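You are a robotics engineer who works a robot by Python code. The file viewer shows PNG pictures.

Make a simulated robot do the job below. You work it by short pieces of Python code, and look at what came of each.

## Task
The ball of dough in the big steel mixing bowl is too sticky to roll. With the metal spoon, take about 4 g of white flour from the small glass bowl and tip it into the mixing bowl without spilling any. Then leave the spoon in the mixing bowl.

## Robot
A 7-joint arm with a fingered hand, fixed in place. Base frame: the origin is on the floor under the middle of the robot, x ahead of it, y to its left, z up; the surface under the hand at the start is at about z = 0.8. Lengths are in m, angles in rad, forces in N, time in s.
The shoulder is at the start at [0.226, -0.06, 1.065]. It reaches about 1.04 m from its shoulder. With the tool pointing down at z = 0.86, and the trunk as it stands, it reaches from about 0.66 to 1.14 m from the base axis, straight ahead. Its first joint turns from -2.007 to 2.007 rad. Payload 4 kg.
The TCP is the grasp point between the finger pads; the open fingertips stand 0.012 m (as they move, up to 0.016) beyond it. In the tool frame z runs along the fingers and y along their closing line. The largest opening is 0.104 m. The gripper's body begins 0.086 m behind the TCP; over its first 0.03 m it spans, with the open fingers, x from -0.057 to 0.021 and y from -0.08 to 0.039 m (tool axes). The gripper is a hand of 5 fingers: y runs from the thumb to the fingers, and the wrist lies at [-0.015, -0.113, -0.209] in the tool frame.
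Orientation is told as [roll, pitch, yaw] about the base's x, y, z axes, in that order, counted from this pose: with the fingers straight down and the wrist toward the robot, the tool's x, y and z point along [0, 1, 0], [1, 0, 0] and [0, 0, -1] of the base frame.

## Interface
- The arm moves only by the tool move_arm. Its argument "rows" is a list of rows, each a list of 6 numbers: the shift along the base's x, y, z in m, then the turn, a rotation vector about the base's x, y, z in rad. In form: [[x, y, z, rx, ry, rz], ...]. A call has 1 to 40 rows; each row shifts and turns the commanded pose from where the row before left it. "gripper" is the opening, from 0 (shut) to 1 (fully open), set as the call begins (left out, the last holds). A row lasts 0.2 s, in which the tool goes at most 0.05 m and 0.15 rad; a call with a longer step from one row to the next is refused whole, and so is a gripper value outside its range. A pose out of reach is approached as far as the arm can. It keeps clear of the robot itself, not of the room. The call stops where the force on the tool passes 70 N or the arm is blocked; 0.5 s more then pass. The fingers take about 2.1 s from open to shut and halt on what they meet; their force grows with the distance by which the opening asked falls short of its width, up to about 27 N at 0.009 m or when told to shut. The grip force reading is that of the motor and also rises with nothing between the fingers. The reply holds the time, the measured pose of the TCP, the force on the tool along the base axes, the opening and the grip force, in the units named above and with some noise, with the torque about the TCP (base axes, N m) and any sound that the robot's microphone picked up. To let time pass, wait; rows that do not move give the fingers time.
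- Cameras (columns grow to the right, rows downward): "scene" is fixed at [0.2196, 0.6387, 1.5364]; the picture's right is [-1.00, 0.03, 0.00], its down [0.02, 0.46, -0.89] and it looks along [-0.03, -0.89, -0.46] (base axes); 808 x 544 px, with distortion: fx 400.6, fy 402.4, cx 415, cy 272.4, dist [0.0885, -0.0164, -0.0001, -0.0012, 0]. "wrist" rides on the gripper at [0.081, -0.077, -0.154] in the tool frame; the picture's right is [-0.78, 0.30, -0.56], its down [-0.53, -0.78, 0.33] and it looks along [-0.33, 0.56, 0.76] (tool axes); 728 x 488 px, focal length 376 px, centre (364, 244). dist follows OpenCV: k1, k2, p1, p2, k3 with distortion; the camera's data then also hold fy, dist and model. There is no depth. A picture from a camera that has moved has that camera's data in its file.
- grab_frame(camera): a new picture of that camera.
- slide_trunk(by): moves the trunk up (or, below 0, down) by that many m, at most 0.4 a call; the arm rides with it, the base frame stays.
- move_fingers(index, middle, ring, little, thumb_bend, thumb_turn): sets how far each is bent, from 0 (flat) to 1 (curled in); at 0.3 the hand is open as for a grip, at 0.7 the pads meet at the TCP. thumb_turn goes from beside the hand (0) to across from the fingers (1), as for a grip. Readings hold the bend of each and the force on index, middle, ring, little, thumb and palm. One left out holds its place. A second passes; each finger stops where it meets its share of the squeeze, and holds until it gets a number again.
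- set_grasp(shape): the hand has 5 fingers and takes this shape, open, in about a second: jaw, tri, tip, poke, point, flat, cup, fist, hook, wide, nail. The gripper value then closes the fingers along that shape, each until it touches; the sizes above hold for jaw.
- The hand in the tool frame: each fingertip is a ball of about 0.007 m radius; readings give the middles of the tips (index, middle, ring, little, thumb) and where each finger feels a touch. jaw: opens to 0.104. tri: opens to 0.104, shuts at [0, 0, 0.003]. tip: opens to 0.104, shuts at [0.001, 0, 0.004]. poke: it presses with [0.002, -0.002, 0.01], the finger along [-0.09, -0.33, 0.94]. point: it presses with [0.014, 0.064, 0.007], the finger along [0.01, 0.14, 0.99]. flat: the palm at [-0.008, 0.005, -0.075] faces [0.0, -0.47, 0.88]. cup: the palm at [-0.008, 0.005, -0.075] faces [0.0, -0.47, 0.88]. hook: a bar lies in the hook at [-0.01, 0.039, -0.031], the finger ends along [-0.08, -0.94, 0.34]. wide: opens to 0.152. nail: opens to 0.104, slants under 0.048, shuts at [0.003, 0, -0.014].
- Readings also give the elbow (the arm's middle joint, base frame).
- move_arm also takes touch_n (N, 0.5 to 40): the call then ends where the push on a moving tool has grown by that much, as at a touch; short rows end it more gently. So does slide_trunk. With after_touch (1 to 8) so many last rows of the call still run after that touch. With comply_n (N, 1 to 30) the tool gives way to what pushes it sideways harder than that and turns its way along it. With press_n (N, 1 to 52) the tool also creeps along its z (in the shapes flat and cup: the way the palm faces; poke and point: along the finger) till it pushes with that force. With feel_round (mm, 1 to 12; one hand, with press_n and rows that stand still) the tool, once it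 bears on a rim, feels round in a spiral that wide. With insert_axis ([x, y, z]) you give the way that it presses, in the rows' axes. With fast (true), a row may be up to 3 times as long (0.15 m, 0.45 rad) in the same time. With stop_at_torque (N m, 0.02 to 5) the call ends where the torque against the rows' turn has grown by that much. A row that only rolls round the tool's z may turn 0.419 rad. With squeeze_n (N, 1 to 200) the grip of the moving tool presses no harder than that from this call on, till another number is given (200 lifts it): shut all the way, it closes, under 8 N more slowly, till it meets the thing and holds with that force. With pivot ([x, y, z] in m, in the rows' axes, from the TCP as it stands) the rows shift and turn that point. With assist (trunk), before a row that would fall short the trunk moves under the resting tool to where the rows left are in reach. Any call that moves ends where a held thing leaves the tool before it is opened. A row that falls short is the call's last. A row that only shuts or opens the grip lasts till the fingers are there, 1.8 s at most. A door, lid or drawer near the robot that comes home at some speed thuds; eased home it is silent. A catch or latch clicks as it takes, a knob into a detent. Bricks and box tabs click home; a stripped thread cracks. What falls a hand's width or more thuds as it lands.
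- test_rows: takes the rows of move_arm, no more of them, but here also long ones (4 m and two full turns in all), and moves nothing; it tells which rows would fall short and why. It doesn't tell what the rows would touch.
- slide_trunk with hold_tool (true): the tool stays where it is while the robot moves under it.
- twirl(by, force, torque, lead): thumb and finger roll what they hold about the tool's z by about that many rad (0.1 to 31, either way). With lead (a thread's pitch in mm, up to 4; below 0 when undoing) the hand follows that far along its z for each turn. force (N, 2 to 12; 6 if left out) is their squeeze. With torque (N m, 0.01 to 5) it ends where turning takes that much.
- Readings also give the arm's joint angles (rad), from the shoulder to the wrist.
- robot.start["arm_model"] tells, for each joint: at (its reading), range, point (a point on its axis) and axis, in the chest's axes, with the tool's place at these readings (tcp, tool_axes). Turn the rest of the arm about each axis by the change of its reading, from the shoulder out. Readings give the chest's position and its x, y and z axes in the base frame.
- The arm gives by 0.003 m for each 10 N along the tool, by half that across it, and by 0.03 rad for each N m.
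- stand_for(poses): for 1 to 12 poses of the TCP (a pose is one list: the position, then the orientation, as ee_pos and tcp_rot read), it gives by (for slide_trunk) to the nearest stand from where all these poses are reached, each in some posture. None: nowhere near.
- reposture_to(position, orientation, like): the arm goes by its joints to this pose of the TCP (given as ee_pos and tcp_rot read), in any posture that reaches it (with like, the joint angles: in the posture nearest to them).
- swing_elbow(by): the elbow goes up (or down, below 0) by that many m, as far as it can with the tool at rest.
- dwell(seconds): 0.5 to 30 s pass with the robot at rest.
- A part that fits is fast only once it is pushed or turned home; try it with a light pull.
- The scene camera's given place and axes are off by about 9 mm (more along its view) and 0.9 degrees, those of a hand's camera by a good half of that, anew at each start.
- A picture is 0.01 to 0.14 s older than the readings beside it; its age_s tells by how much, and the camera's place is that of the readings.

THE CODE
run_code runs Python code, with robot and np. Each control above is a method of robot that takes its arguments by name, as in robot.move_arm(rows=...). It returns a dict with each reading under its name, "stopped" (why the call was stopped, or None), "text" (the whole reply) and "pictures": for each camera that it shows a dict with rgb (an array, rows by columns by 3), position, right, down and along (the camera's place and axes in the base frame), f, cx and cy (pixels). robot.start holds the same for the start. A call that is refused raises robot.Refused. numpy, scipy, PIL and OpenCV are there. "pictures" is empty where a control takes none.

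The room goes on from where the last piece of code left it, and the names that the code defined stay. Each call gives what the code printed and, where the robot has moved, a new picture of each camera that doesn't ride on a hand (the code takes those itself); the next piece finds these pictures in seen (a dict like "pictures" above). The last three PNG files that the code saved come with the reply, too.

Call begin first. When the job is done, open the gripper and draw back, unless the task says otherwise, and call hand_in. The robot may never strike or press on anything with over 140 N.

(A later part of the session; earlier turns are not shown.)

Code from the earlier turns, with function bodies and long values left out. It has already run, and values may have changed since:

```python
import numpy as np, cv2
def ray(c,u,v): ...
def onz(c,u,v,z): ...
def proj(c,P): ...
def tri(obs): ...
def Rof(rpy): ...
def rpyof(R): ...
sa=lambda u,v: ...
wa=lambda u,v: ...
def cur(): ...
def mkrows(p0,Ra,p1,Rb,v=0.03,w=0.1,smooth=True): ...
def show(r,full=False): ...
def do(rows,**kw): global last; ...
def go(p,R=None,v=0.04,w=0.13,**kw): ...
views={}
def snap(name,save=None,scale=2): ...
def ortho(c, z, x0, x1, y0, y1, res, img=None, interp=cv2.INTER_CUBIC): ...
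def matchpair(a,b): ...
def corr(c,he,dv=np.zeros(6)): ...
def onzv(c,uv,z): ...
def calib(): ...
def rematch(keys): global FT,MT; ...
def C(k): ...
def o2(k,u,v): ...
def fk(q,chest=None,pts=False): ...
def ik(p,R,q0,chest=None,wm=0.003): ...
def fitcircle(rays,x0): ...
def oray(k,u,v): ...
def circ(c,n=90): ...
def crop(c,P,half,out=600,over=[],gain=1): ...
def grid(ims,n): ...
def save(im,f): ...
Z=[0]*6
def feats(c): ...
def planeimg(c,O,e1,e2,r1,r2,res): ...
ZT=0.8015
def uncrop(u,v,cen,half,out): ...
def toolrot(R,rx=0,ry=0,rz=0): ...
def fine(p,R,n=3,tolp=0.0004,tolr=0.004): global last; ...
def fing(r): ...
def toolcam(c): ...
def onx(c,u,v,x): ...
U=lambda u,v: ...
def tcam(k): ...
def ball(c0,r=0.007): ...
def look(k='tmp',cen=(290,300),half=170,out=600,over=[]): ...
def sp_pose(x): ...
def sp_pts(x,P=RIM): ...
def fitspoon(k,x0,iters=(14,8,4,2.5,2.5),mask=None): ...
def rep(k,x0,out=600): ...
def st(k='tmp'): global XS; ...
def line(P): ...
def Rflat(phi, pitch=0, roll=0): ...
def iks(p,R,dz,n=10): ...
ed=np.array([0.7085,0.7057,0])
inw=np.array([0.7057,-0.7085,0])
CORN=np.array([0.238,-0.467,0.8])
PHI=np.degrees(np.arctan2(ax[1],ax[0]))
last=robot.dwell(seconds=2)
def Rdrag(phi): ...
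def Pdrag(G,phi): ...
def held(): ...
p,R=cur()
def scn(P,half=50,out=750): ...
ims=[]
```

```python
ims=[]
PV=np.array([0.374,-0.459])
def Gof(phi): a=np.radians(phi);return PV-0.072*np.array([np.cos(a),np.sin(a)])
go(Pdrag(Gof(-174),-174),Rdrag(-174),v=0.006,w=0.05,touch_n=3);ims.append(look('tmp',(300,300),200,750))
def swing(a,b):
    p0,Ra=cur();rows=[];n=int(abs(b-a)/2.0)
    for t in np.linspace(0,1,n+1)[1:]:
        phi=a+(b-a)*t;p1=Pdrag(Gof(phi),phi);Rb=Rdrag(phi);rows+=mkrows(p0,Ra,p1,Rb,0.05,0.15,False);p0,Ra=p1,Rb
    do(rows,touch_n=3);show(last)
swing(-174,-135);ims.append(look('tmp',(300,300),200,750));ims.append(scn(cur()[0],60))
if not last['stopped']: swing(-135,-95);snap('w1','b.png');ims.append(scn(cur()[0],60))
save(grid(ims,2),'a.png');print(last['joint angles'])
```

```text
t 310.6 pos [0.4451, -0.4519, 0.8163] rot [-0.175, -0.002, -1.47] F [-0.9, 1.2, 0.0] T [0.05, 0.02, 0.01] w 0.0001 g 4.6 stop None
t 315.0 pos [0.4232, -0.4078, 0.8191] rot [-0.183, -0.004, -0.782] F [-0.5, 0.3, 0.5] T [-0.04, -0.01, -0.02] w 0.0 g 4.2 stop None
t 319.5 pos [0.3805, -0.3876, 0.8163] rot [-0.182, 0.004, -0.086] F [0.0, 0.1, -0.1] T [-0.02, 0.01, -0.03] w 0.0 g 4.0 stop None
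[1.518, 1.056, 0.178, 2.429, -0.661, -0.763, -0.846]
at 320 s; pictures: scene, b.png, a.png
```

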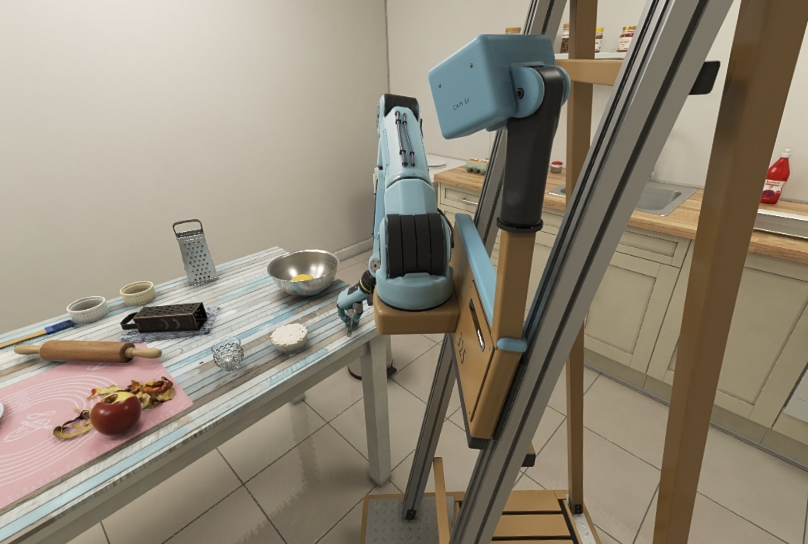

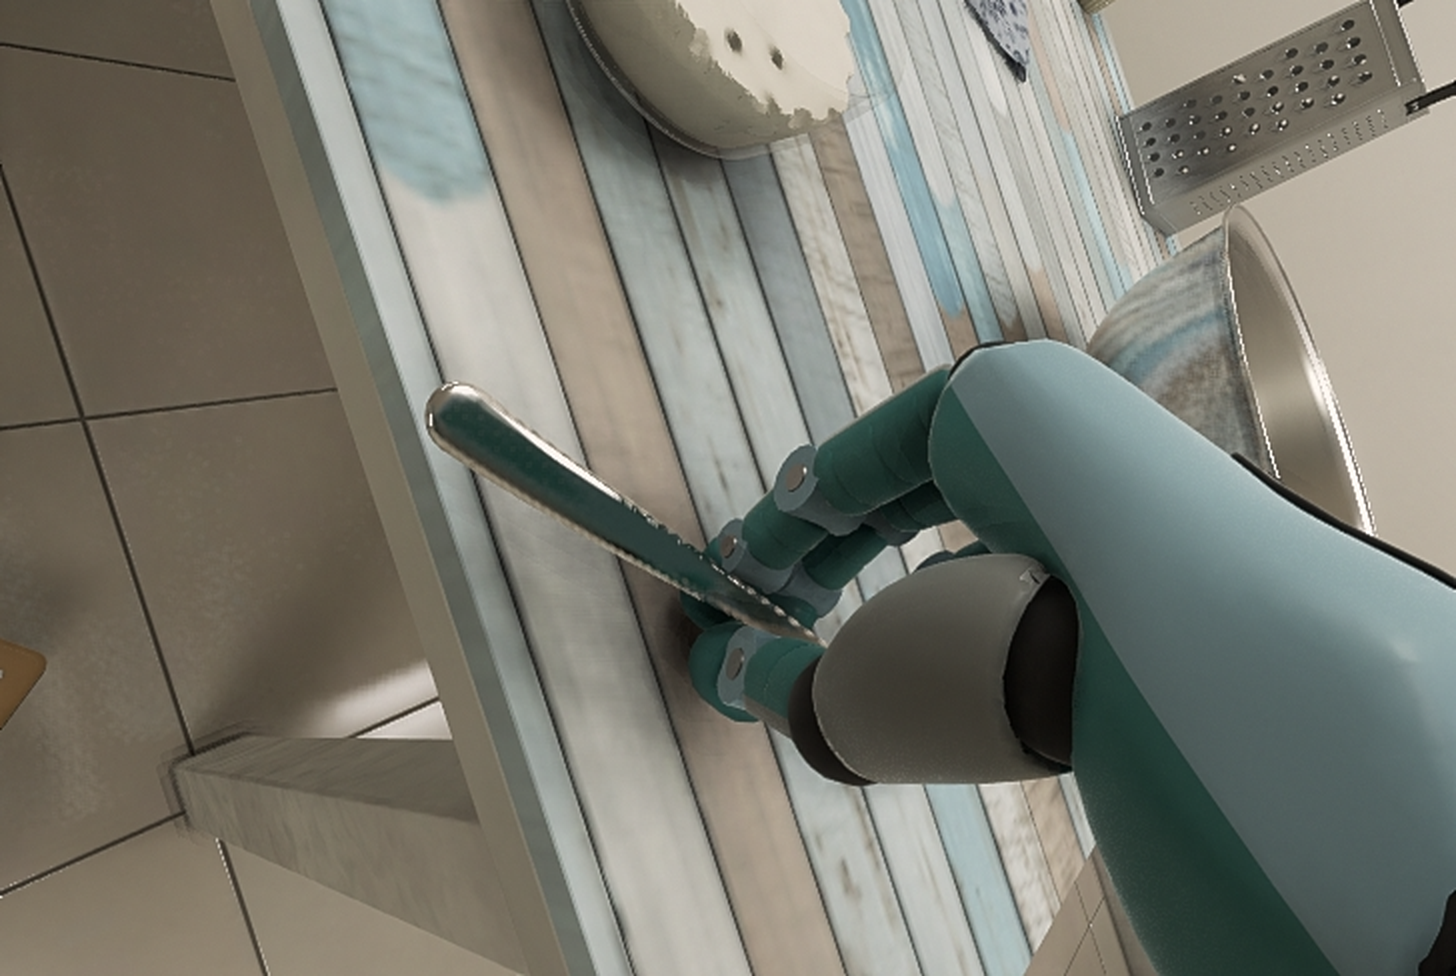

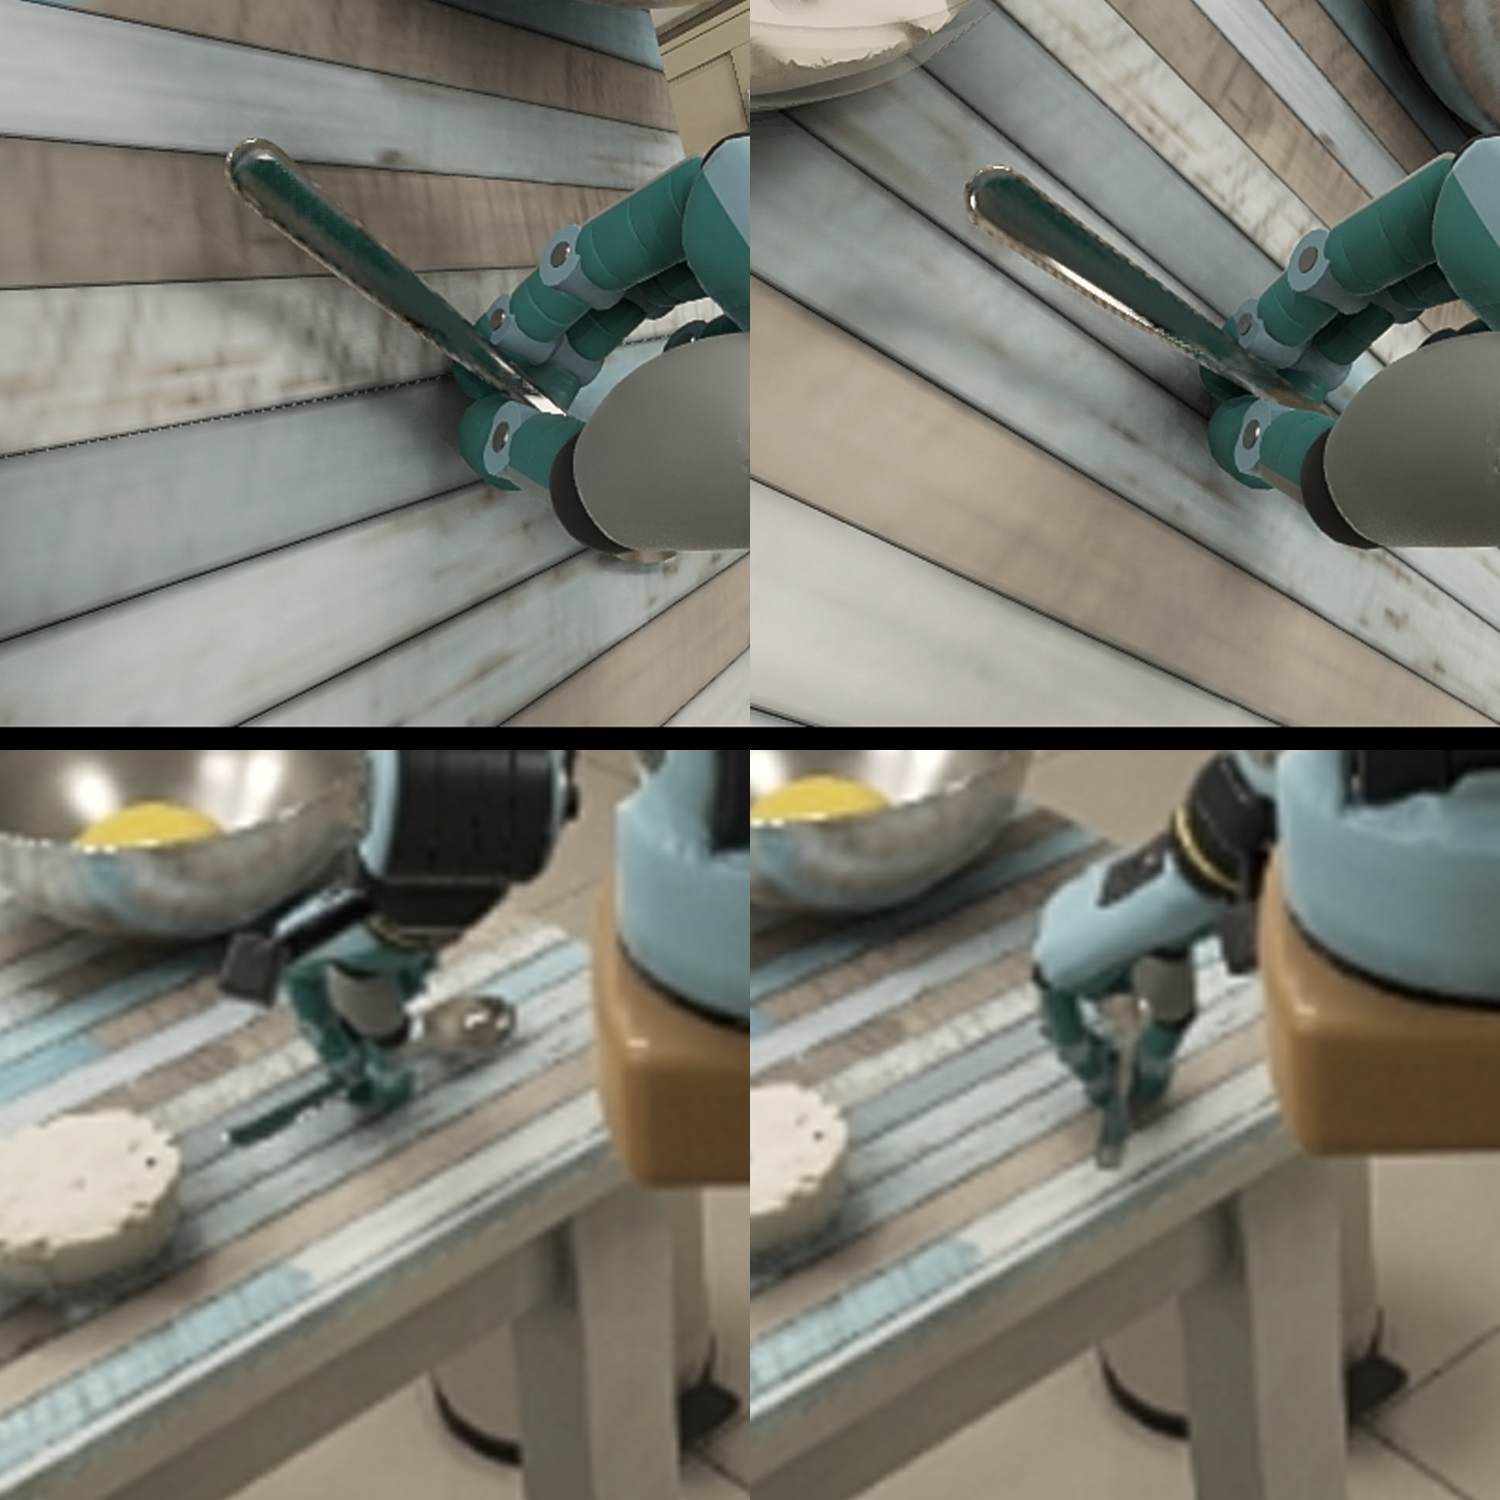

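```python
c=C('w1')
E=np.array([onz(*o2('w1',u,v),ZT) for u,v in [(273,0),(350,222),(447,515),(597,972)]]);print(E,(E-CORN)@inw)
E2=np.array([onz(*o2('w1',u,v),ZT) for u,v in [(1095,850),(1022,974)]]);print(E2,(E2-CORN)@ed)
save(ortho(c,ZT,0.2,0.55,-0.55,-0.2,0.0004)[0],'a.png')
p,R=cur();cr=p+R@np.array([-0.005,0,-0.011]);print('cradle',cr)
for z in (0.825,0.83,0.835,0.84):
    h=onz(*o2('w1',432,396),z);d=h-cr;print(z,h,np.linalg.norm(d),np.degrees(np.arctan2(-d[1],-d[0])))
# expected end height: bowl on table at s=-0.03, cradle at s=-0.097
print('end z',0.8044+(cr[2]-0.8155)*(0.187-0.03)/(0.097-0.03))
last=robot.dwell(seconds=10);print(last['mean force'])
```

```text
[[ 0.4545 -0.2382  0.8015]
 [ 0.4217 -0.272   0.8015]
 [ 0.3775 -0.3161  0.8015]
 [ 0.3083 -0.3846  0.8015]] [-0.0093 -0.0086 -0.0085 -0.0087]
[[ 0.3896 -0.6157  0.8015]
 [ 0.3359 -0.5586  0.8015]] [0.0024 0.0047]
cradle [ 0.3803 -0.3905  0.828 ]
0.825 [ 0.3856 -0.2977  0.825 ] 0.09298323762562144 -93.2529243471331
0.83 [ 0.3828 -0.2968  0.83  ] 0.0937850995916384 -91.54442781684423
0.835 [ 0.3801 -0.2958  0.835 ] 0.09493303327263498 -89.86738024144464
0.84 [ 0.3773 -0.2949  0.84  ] 0.0964146782504192 -88.22371240734172
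end z 0.8337454348461993
[-0.07, -0.07, -0.26]
at 330 s; pictures: scene, a.png
```

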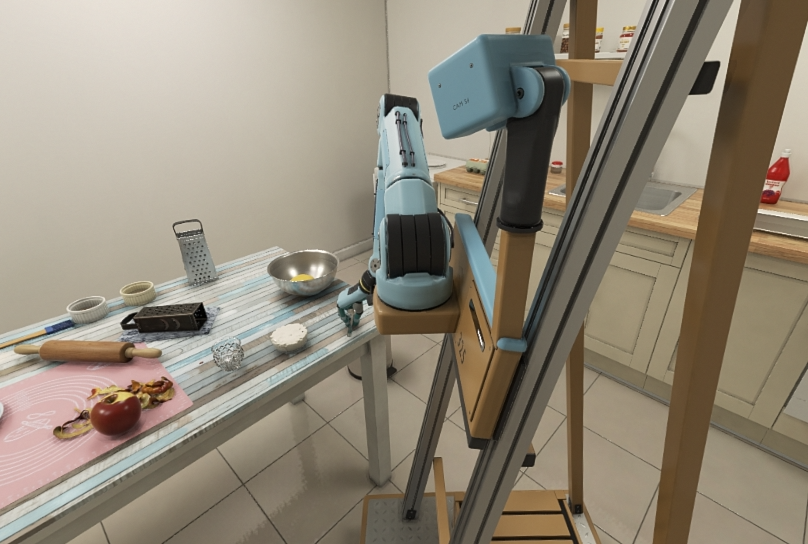

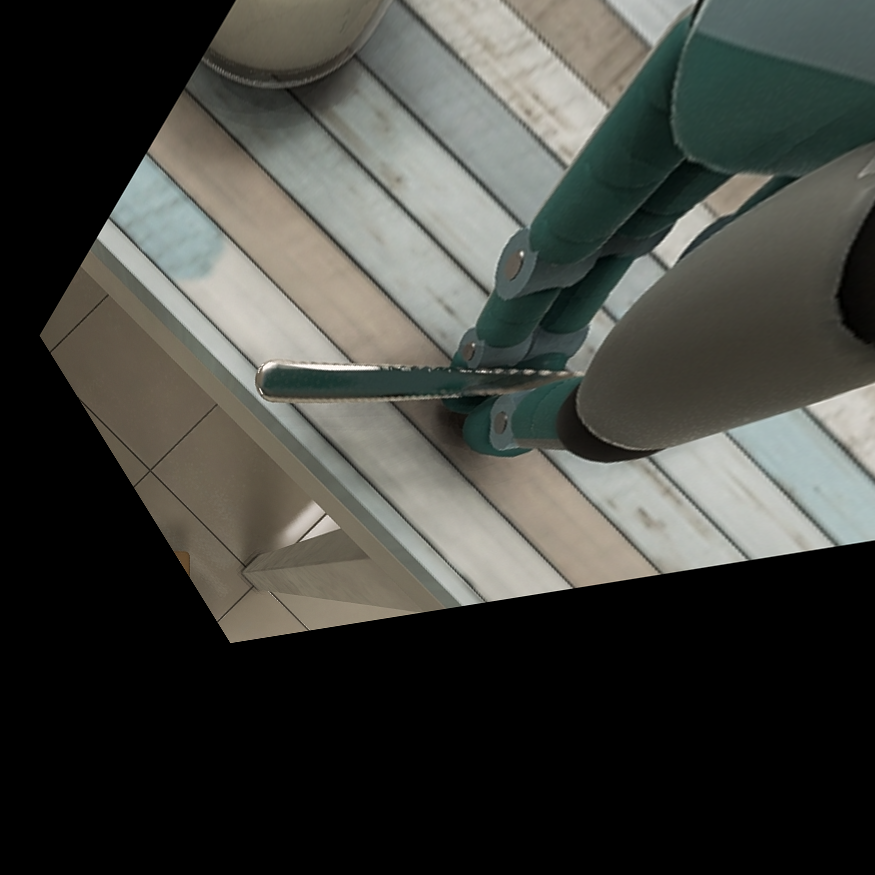

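```python
CORN=CORN-0.0087*inw+0.003*ed
PV=np.array([0.380,-0.453])
def Gof(phi): a=np.radians(phi);return PV-0.066*np.array([np.cos(a),np.sin(a)])
p0,Ra=cur();print(robot.test_rows(rows=mkrows(p0,Ra,Pdrag(Gof(-57),-57),Rdrag(-57)))['text'])
go(Pdrag(Gof(-91),-91),Rdrag(-91),v=0.004,w=0.03)
swing(-91,-57);last=robot.dwell(seconds=1);snap('w2','b.png');print(last['joint angles']);fing(last)
```

```text
every row is in reach
fingertips at the last pose, as now bent (base frame): [[0.346, -0.387, 0.811], [0.355, -0.403, 0.814], [0.347, -0.412, 0.882], [0.352, -0.422, 0.889], [0.342, -0.4, 0.815]]
t 330.8 pos [0.3823, -0.3867, 0.8185] rot [-0.179, -0.004, -0.021] F [-0.1, 0.1, -0.8] T [-0.01, 0.01, -0.03] w 0.0 g 4.1 stop None
t 334.9 pos [0.3432, -0.3972, 0.8148] rot [-0.18, -0.002, 0.575] F [-0.3, 0.3, 0.2] T [0.0, -0.02, 0.01] w 0.0 g 4.0 stop None
[1.607, 1.025, 0.138, 2.232, -1.758, -0.527, -0.433]
0.0 3.7 bend [0.7, 0.71, 1.0, 1.0, 0.7, 1.0] ff [0.1, 0.0, 0.1, 0.0, 0.1, 0.0] 
  tips [[0.0087, 0.0061, 0.0046], [-0.0088, 0.0052, 0.0037], [-0.0001, -0.004, 0.0019]] 
  touch None
at 336 s; pictures: scene, b.png
```

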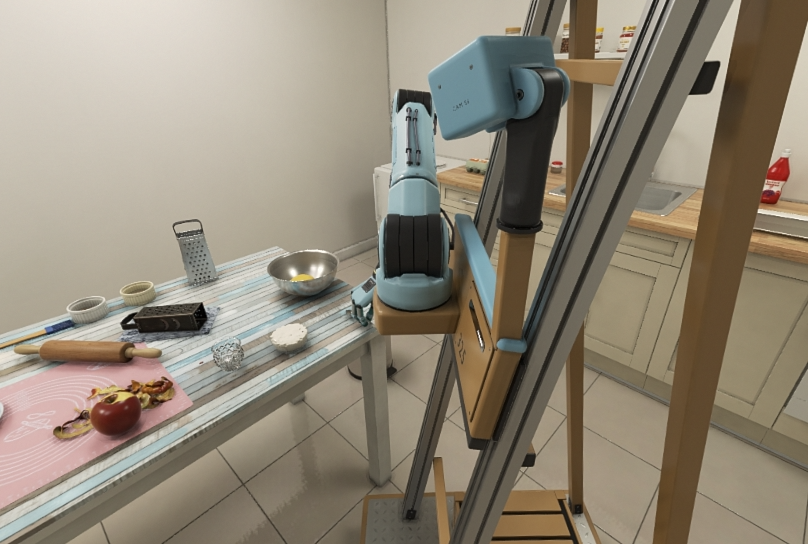

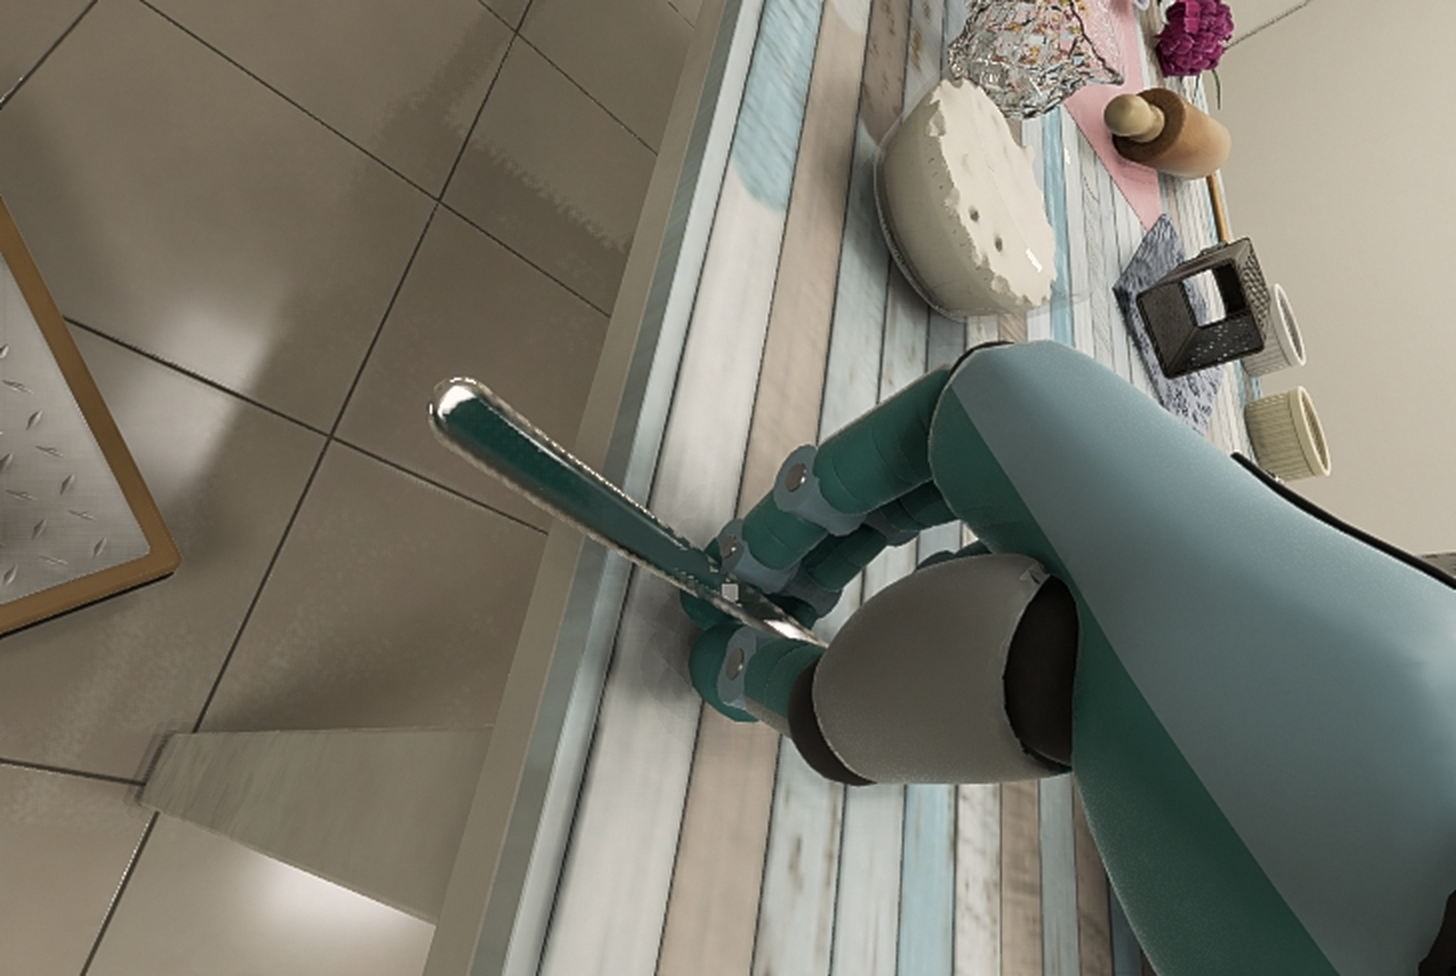

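```python
E=np.array([onz(*o2('w2',u,v),ZT) for u,v in [(741,0),(627,470),(503,972)]]);print((E-CORN)@inw)
p,R=cur();cr=p+R@np.array([-0.005,0,-0.011]);ze=0.8044+(cr[2]-0.8155)*(0.187-0.03)/(0.097-0.03)
h=onz(*o2('w2',437,388),ze);d=cr-h;d[2]=0;Lh=np.linalg.norm(d);d/=Lh
print('end',h,Lh,np.degrees(np.arctan2(d[1],d[0])),'overhang',-((h-CORN)@inw)/(d@inw))
ov=-((h-CORN)@inw)/(d@inw);pull=np.clip(0.066-ov,0,0.015);print('pull',pull)
tgt=p-d*pull;tgt[2]=0.8158
go(tgt,R,v=0.002);show(last)
ims=[look('tmp',(300,300),170,600)]
for g in [0.035,0.07,0.105,0.14]:
    do([Z]*5,gripper=g);fing(last);ims.append(look('tmp',(300,300),170,600))
last=robot.dwell(seconds=10);ims.append(look('w3',(300,300),170,600));print(last['mean force'])
save(grid(ims,3),'a.png')
```

```text
[-0.001  -0.0002 -0.0002]
end [ 0.2889 -0.324   0.8302] 0.09409240825324433 -53.439992883725935 overhang 0.057266255786686884
pull 0.008733744213313119
t 337.5 pos [0.3388, -0.3909, 0.8166] rot [-0.177, -0.001, 0.575] F [-0.2, 0.0, -0.5] T [-0.02, 0.01, 0.0] w 0.0 g 4.4 stop None
t 337.5 pos [0.3388, -0.3909, 0.8166] rot [-0.177, -0.001, 0.575] F [-0.2, 0.0, -0.5] T [-0.02, 0.01, 0.0] w 0.0 g 4.4 stop None
0.0029 0.0 bend [0.68, 0.69, 0.95, 0.96, 0.69, 1.0] ff [0.0, 0.2, 0.0, 0.0, 0.1, 0.0] 
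  tips [[0.0081, 0.0092, 0.0039], [-0.0089, 0.0096, 0.0045], [0.0, -0.0101, 0.0028]] 
  touch None
0.0066 0.1 bend [0.66, 0.67, 0.95, 0.96, 0.68, 1.0] ff [0.0, 0.1, 0.1, 0.0, 0.0, 0.0] 
  tips [[0.0079, 0.0111, 0.0042], [-0.0096, 0.0107, 0.0038], [0.0005, -0.0118, 0.0028]] 
  touch None
0.0096 0.0 bend [0.65, 0.66, 0.95, 0.96, 0.67, 1.0] ff [0.0, 0.1, 0.0, 0.1, 0.0, 0.0] 
  tips [[0.0084, 0.0126, 0.004], [-0.0091, 0.0125, 0.0032], [0.0002, -0.0139, 0.0037]] 
  touch None
0.0134 0.1 bend [0.64, 0.64, 0.95, 0.96, 0.65, 1.0] ff [0.0, 0.0, 0.0, 0.1, 0.0, 0.0] 
  tips [[0.0094, 0.0139, 0.0036], [-0.0091, 0.0149, 0.0043], [-0.0003, -0.0158, 0.003]] 
  touch None
[0.04, -0.04, -0.04]
at 353 s; pictures: scene, a.png
```

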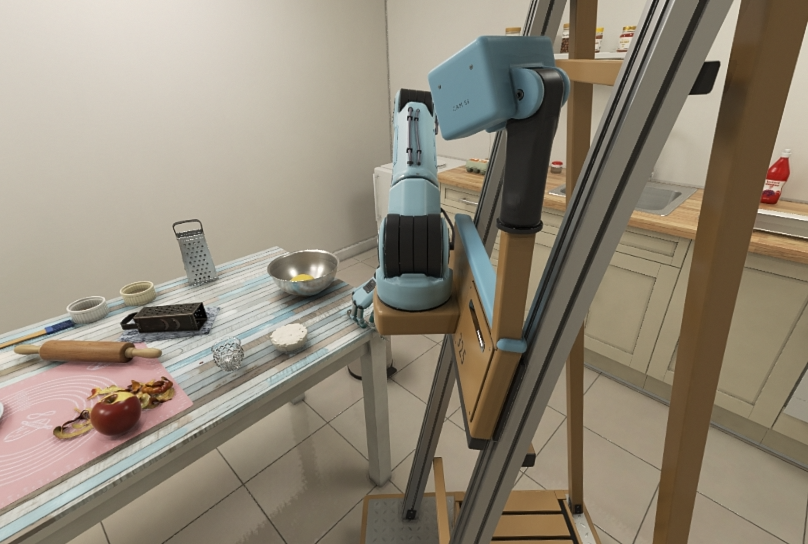

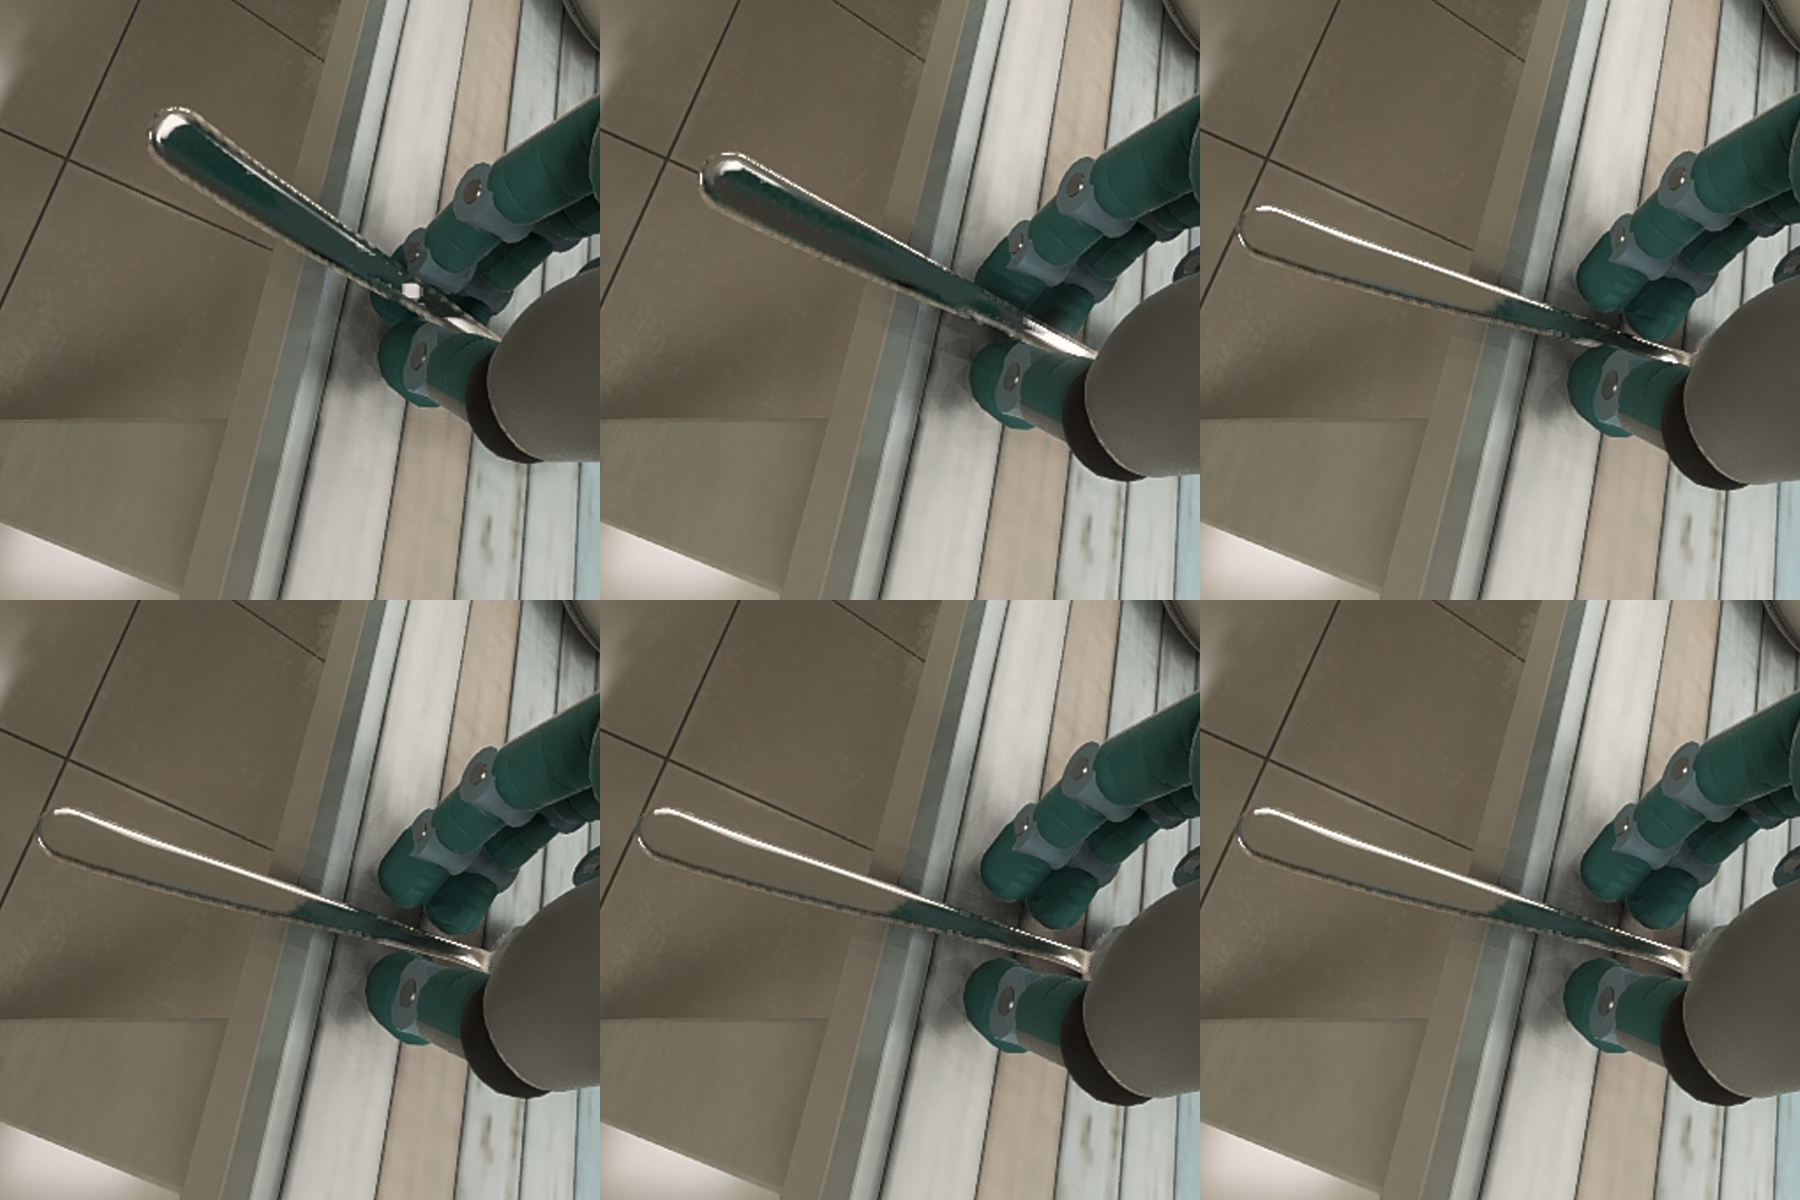

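```python
last=robot.dwell(seconds=25);snap('w4')
a=cv2.cvtColor(views['w3']['rgb'],cv2.COLOR_RGB2GRAY).astype(np.float32);b=cv2.cvtColor(views['w4']['rgb'],cv2.COLOR_RGB2GRAY).astype(np.float32)
def shift(a,b,u0,u1,v0,v1):
    M=np.eye(2,3,dtype=np.float32)
    return cv2.findTransformECC(a[v0:v1,u0:u1],b[v0:v1,u0:u1],M,cv2.MOTION_TRANSLATION)[1][:,2]
print(shift(a,b,145,185,240,285))
U=lambda u,v:uncrop(u,v,(300,300),170,600)
for z in (0.790,0.794,0.798):
    h=onz(C('w4'),*U(38,236),z);n=onz(C('w4'),*U(487,362),0.8145);d=n-h;print(h,n,np.linalg.norm(d),np.degrees(np.arctan2(d[1],d[0])),(h-CORN)@inw,(n-CORN)@inw)
```

```text
[0.0258 0.016 ]
[ 0.2703 -0.3284  0.79  ] [ 0.3597 -0.4119  0.8145] 0.12480734723697487 -43.05019987366264 -0.06673840454124406 0.05556034118633722
[ 0.269  -0.3287  0.794 ] [ 0.3597 -0.4119  0.8145] 0.12480825382651374 -42.528814042299544 -0.06742663828823334 0.05556034118633722
[ 0.2677 -0.329   0.798 ] [ 0.3597 -0.4119  0.8145] 0.12495158938251938 -42.01365162939407 -0.06811487203522262 0.05556034118633722
at 378 s; pictures: scene
```

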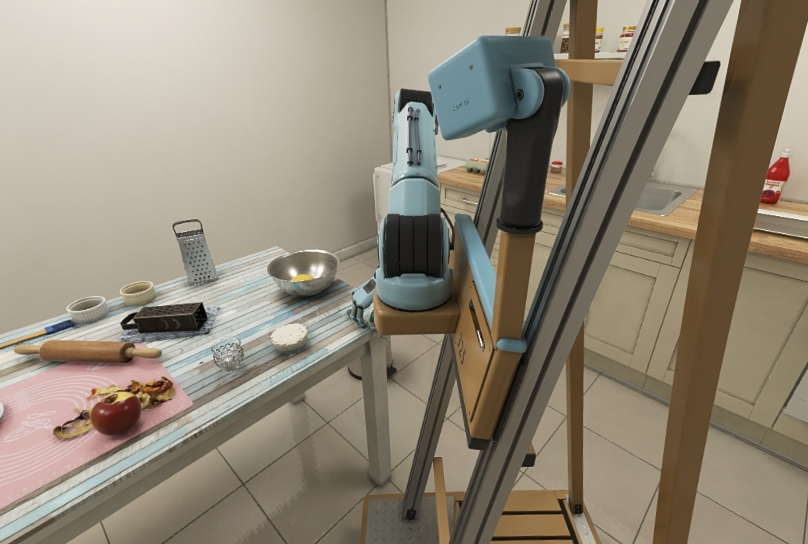

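```python
do([Z]*3,gripper=0.22)
p,R=cur();go(p+[0,0,0.07],R,v=0.012)
go([0.33,-0.44,0.90],[0,0,0.3]);last=robot.dwell(seconds=0.5);snap('x1','a.png');print(last['joint angles'])
go([0.30,-0.42,0.90],[0,0,1.3]);last=robot.dwell(seconds=0.5);snap('x2','b.png');print(last['joint angles'])
```

```text
t 381.6 pos [0.3379, -0.3921, 0.8876] rot [-0.179, -0.001, 0.575] F [0.2, 0.6, -0.6] T [0.02, 0.0, 0.03] w 0.0204 g 0.1 stop None
t 383.0 pos [0.3316, -0.4388, 0.8996] rot [-0.001, -0.001, 0.305] F [0.4, 0.3, 0.6] T [0.02, 0.0, 0.0] w 0.0204 g 0.0 stop None
[1.501, 0.813, -0.005, 2.19, -1.969, -0.691, 0.204]
t 386.4 pos [0.3004, -0.4202, 0.9012] rot [-0.002, -0.002, 1.293] F [0.5, 0.0, -0.3] T [-0.01, -0.02, 0.01] w 0.0204 g 0.2 stop None
[1.204, 0.869, -0.234, 2.035, -2.594, -0.949, -0.049]
at 387 s; pictures: scene, a.png, b.png
```

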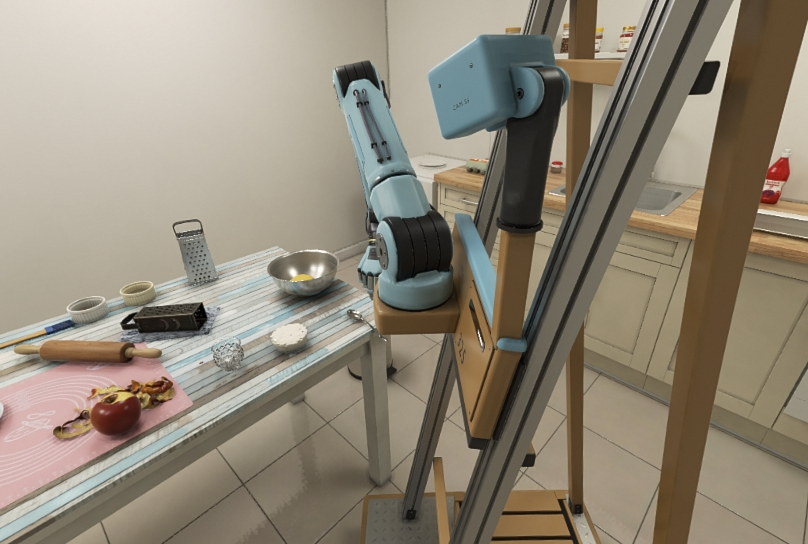

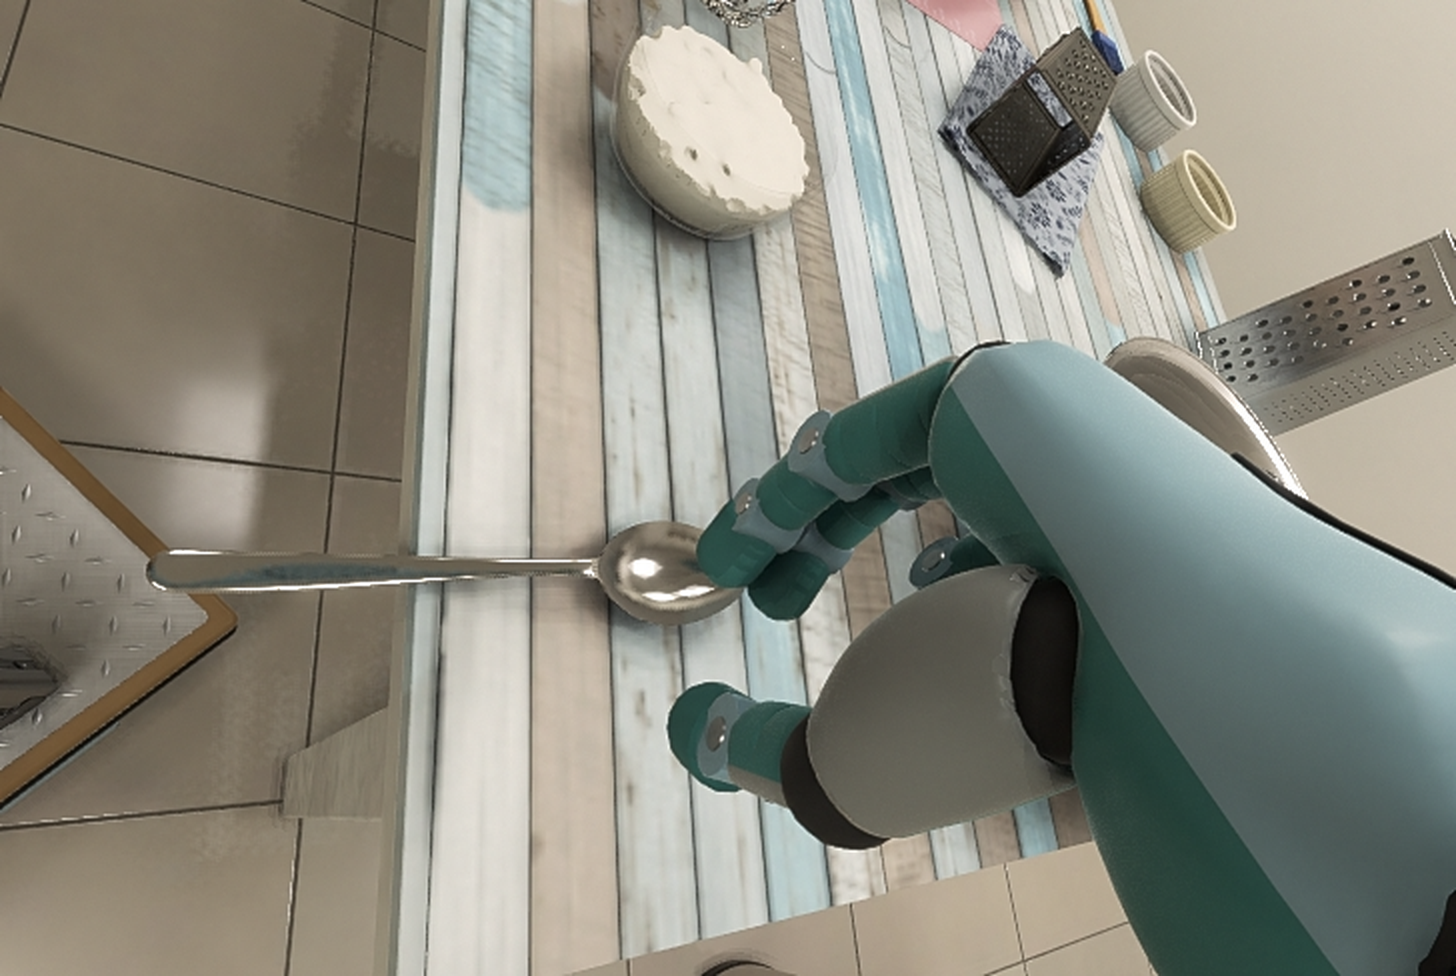

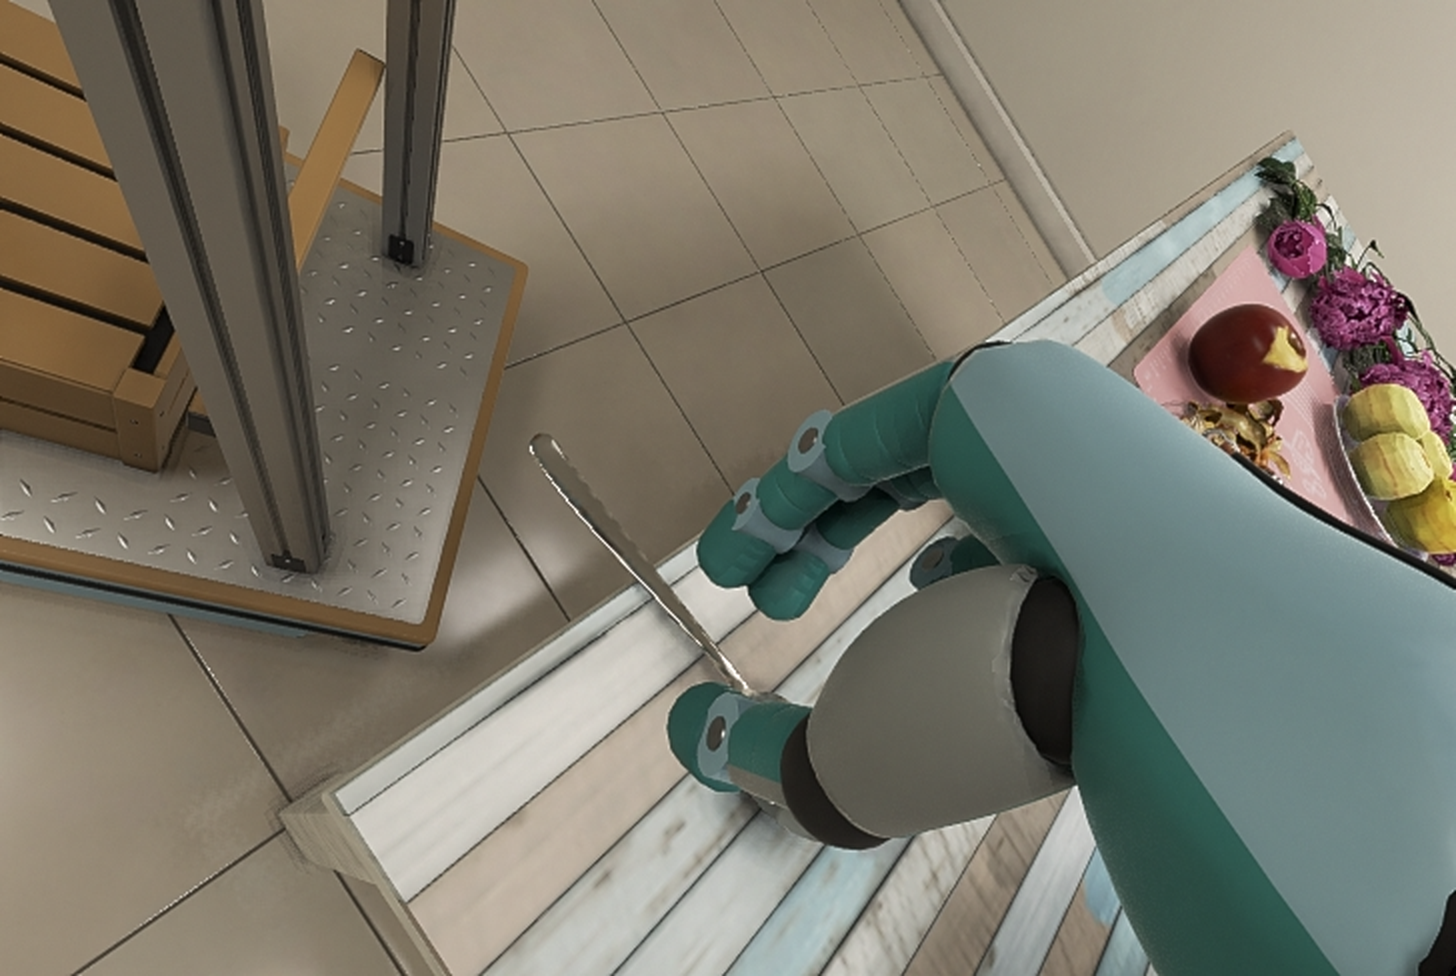

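```python
hE=tri([o2('x1',147,572),o2('x2',535,435),(C('w4'),*U(38,236))]);print(hE)
nE=tri([o2('x1',598,570),o2('x2',752,695),(C('w4'),*U(487,362))]);print(nE)
ax=nE[0]-hE[0];ax[2]=0;ax/=np.linalg.norm(ax);lat=np.cross([0,0,1],ax);PHI=np.degrees(np.arctan2(ax[1],ax[0]));print(PHI)
ims=[]
for k in ['x2','x1']:
    im=planeimg(C(k),hE[0]*[1,1,0],ax,np.array([0,0,1.]),(-0.01,0.15),(0.77,0.83),0.000125)
    for z in np.arange(0.78,0.83,0.01): im[int((0.83-z)/0.000125),::6]=(255,0,0)
    for s in np.arange(0,0.15,0.01): im[::6,int((s+0.01)/0.000125)]=(0,0,255)
    ims.append(im);print(k,(C(k)['position']-hE[0])@lat,(C(k)['position']-hE[0])@ax,C(k)['position'][2])
for k in ['w4','x1']:
    im=planeimg(C(k),hE[0]*[1,1,0]+[0,0,0.796],ax,lat,(-0.01,0.15),(-0.02,0.02),0.000125)
    for z in np.arange(-0.01,0.02,0.01): im[int((0.02-z)/0.000125),::6]=(255,0,0)
    for s in np.arange(0,0.15,0.01): im[::6,int((s+0.01)/0.000125)]=(0,0,255)
    ims.append(im);print(k,(C(k)['position']-hE[0])@lat,(C(k)['position']-hE[0])@ax,C(k)['position'][2])
save(np.vstack(ims),'a.png')
print('corner',onz(*o2('x2',333,793),ZT),CORN)
ch=np.array(last['chest position'])
for p in ([0.295,-0.352,0.797],[0.22,-0.42,1.0]):
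    for q,m,e in iks(p,Rflat(PHI,12),0,10)[:3]: print(p,q.round(2),round(m,2),e.round(2))
```

```text
(array([ 0.2701, -0.3276,  0.7898]), array([0.001 , 0.0007, 0.0008]))
(array([ 0.362 , -0.4138,  0.8123]), array([0.0011, 0.0008, 0.0006]))
-43.128396301844745
x2 -0.15053148304034045 0.044829109200429866 1.0464110820264465
x1 -0.06282533221725911 0.013259968120085308 1.0474128030833307
w4 -0.04489704080991329 -0.028230053563390974 0.9486527844710767
x1 -0.06282533221725911 0.013259968120085308 1.0474128030833307
corner [ 0.233  -0.4607  0.8015] [ 0.234  -0.4587  0.8   ]
[0.295, -0.352, 0.797] [ 1.36  1.4  -0.4   1.92  1.18  1.23 -0.62] 0.59 [ 0.27 -0.48  1.25]
[0.295, -0.352, 0.797] [ 1.2   1.48 -0.57  1.92 -1.82 -1.42  2.46] 0.54 [ 0.33 -0.47  1.22]
[0.22, -0.42, 1.0] [ 1.42  1.   -0.58  1.94  0.84  1.48 -0.4 ] 0.53 [ 0.23 -0.43  1.42]
[0.22, -0.42, 1.0] [ 1.3   1.08 -0.74  1.94 -2.21 -1.59  2.65] 0.36 [ 0.28 -0.44  1.39]
at 387 s; pictures: a.png
```

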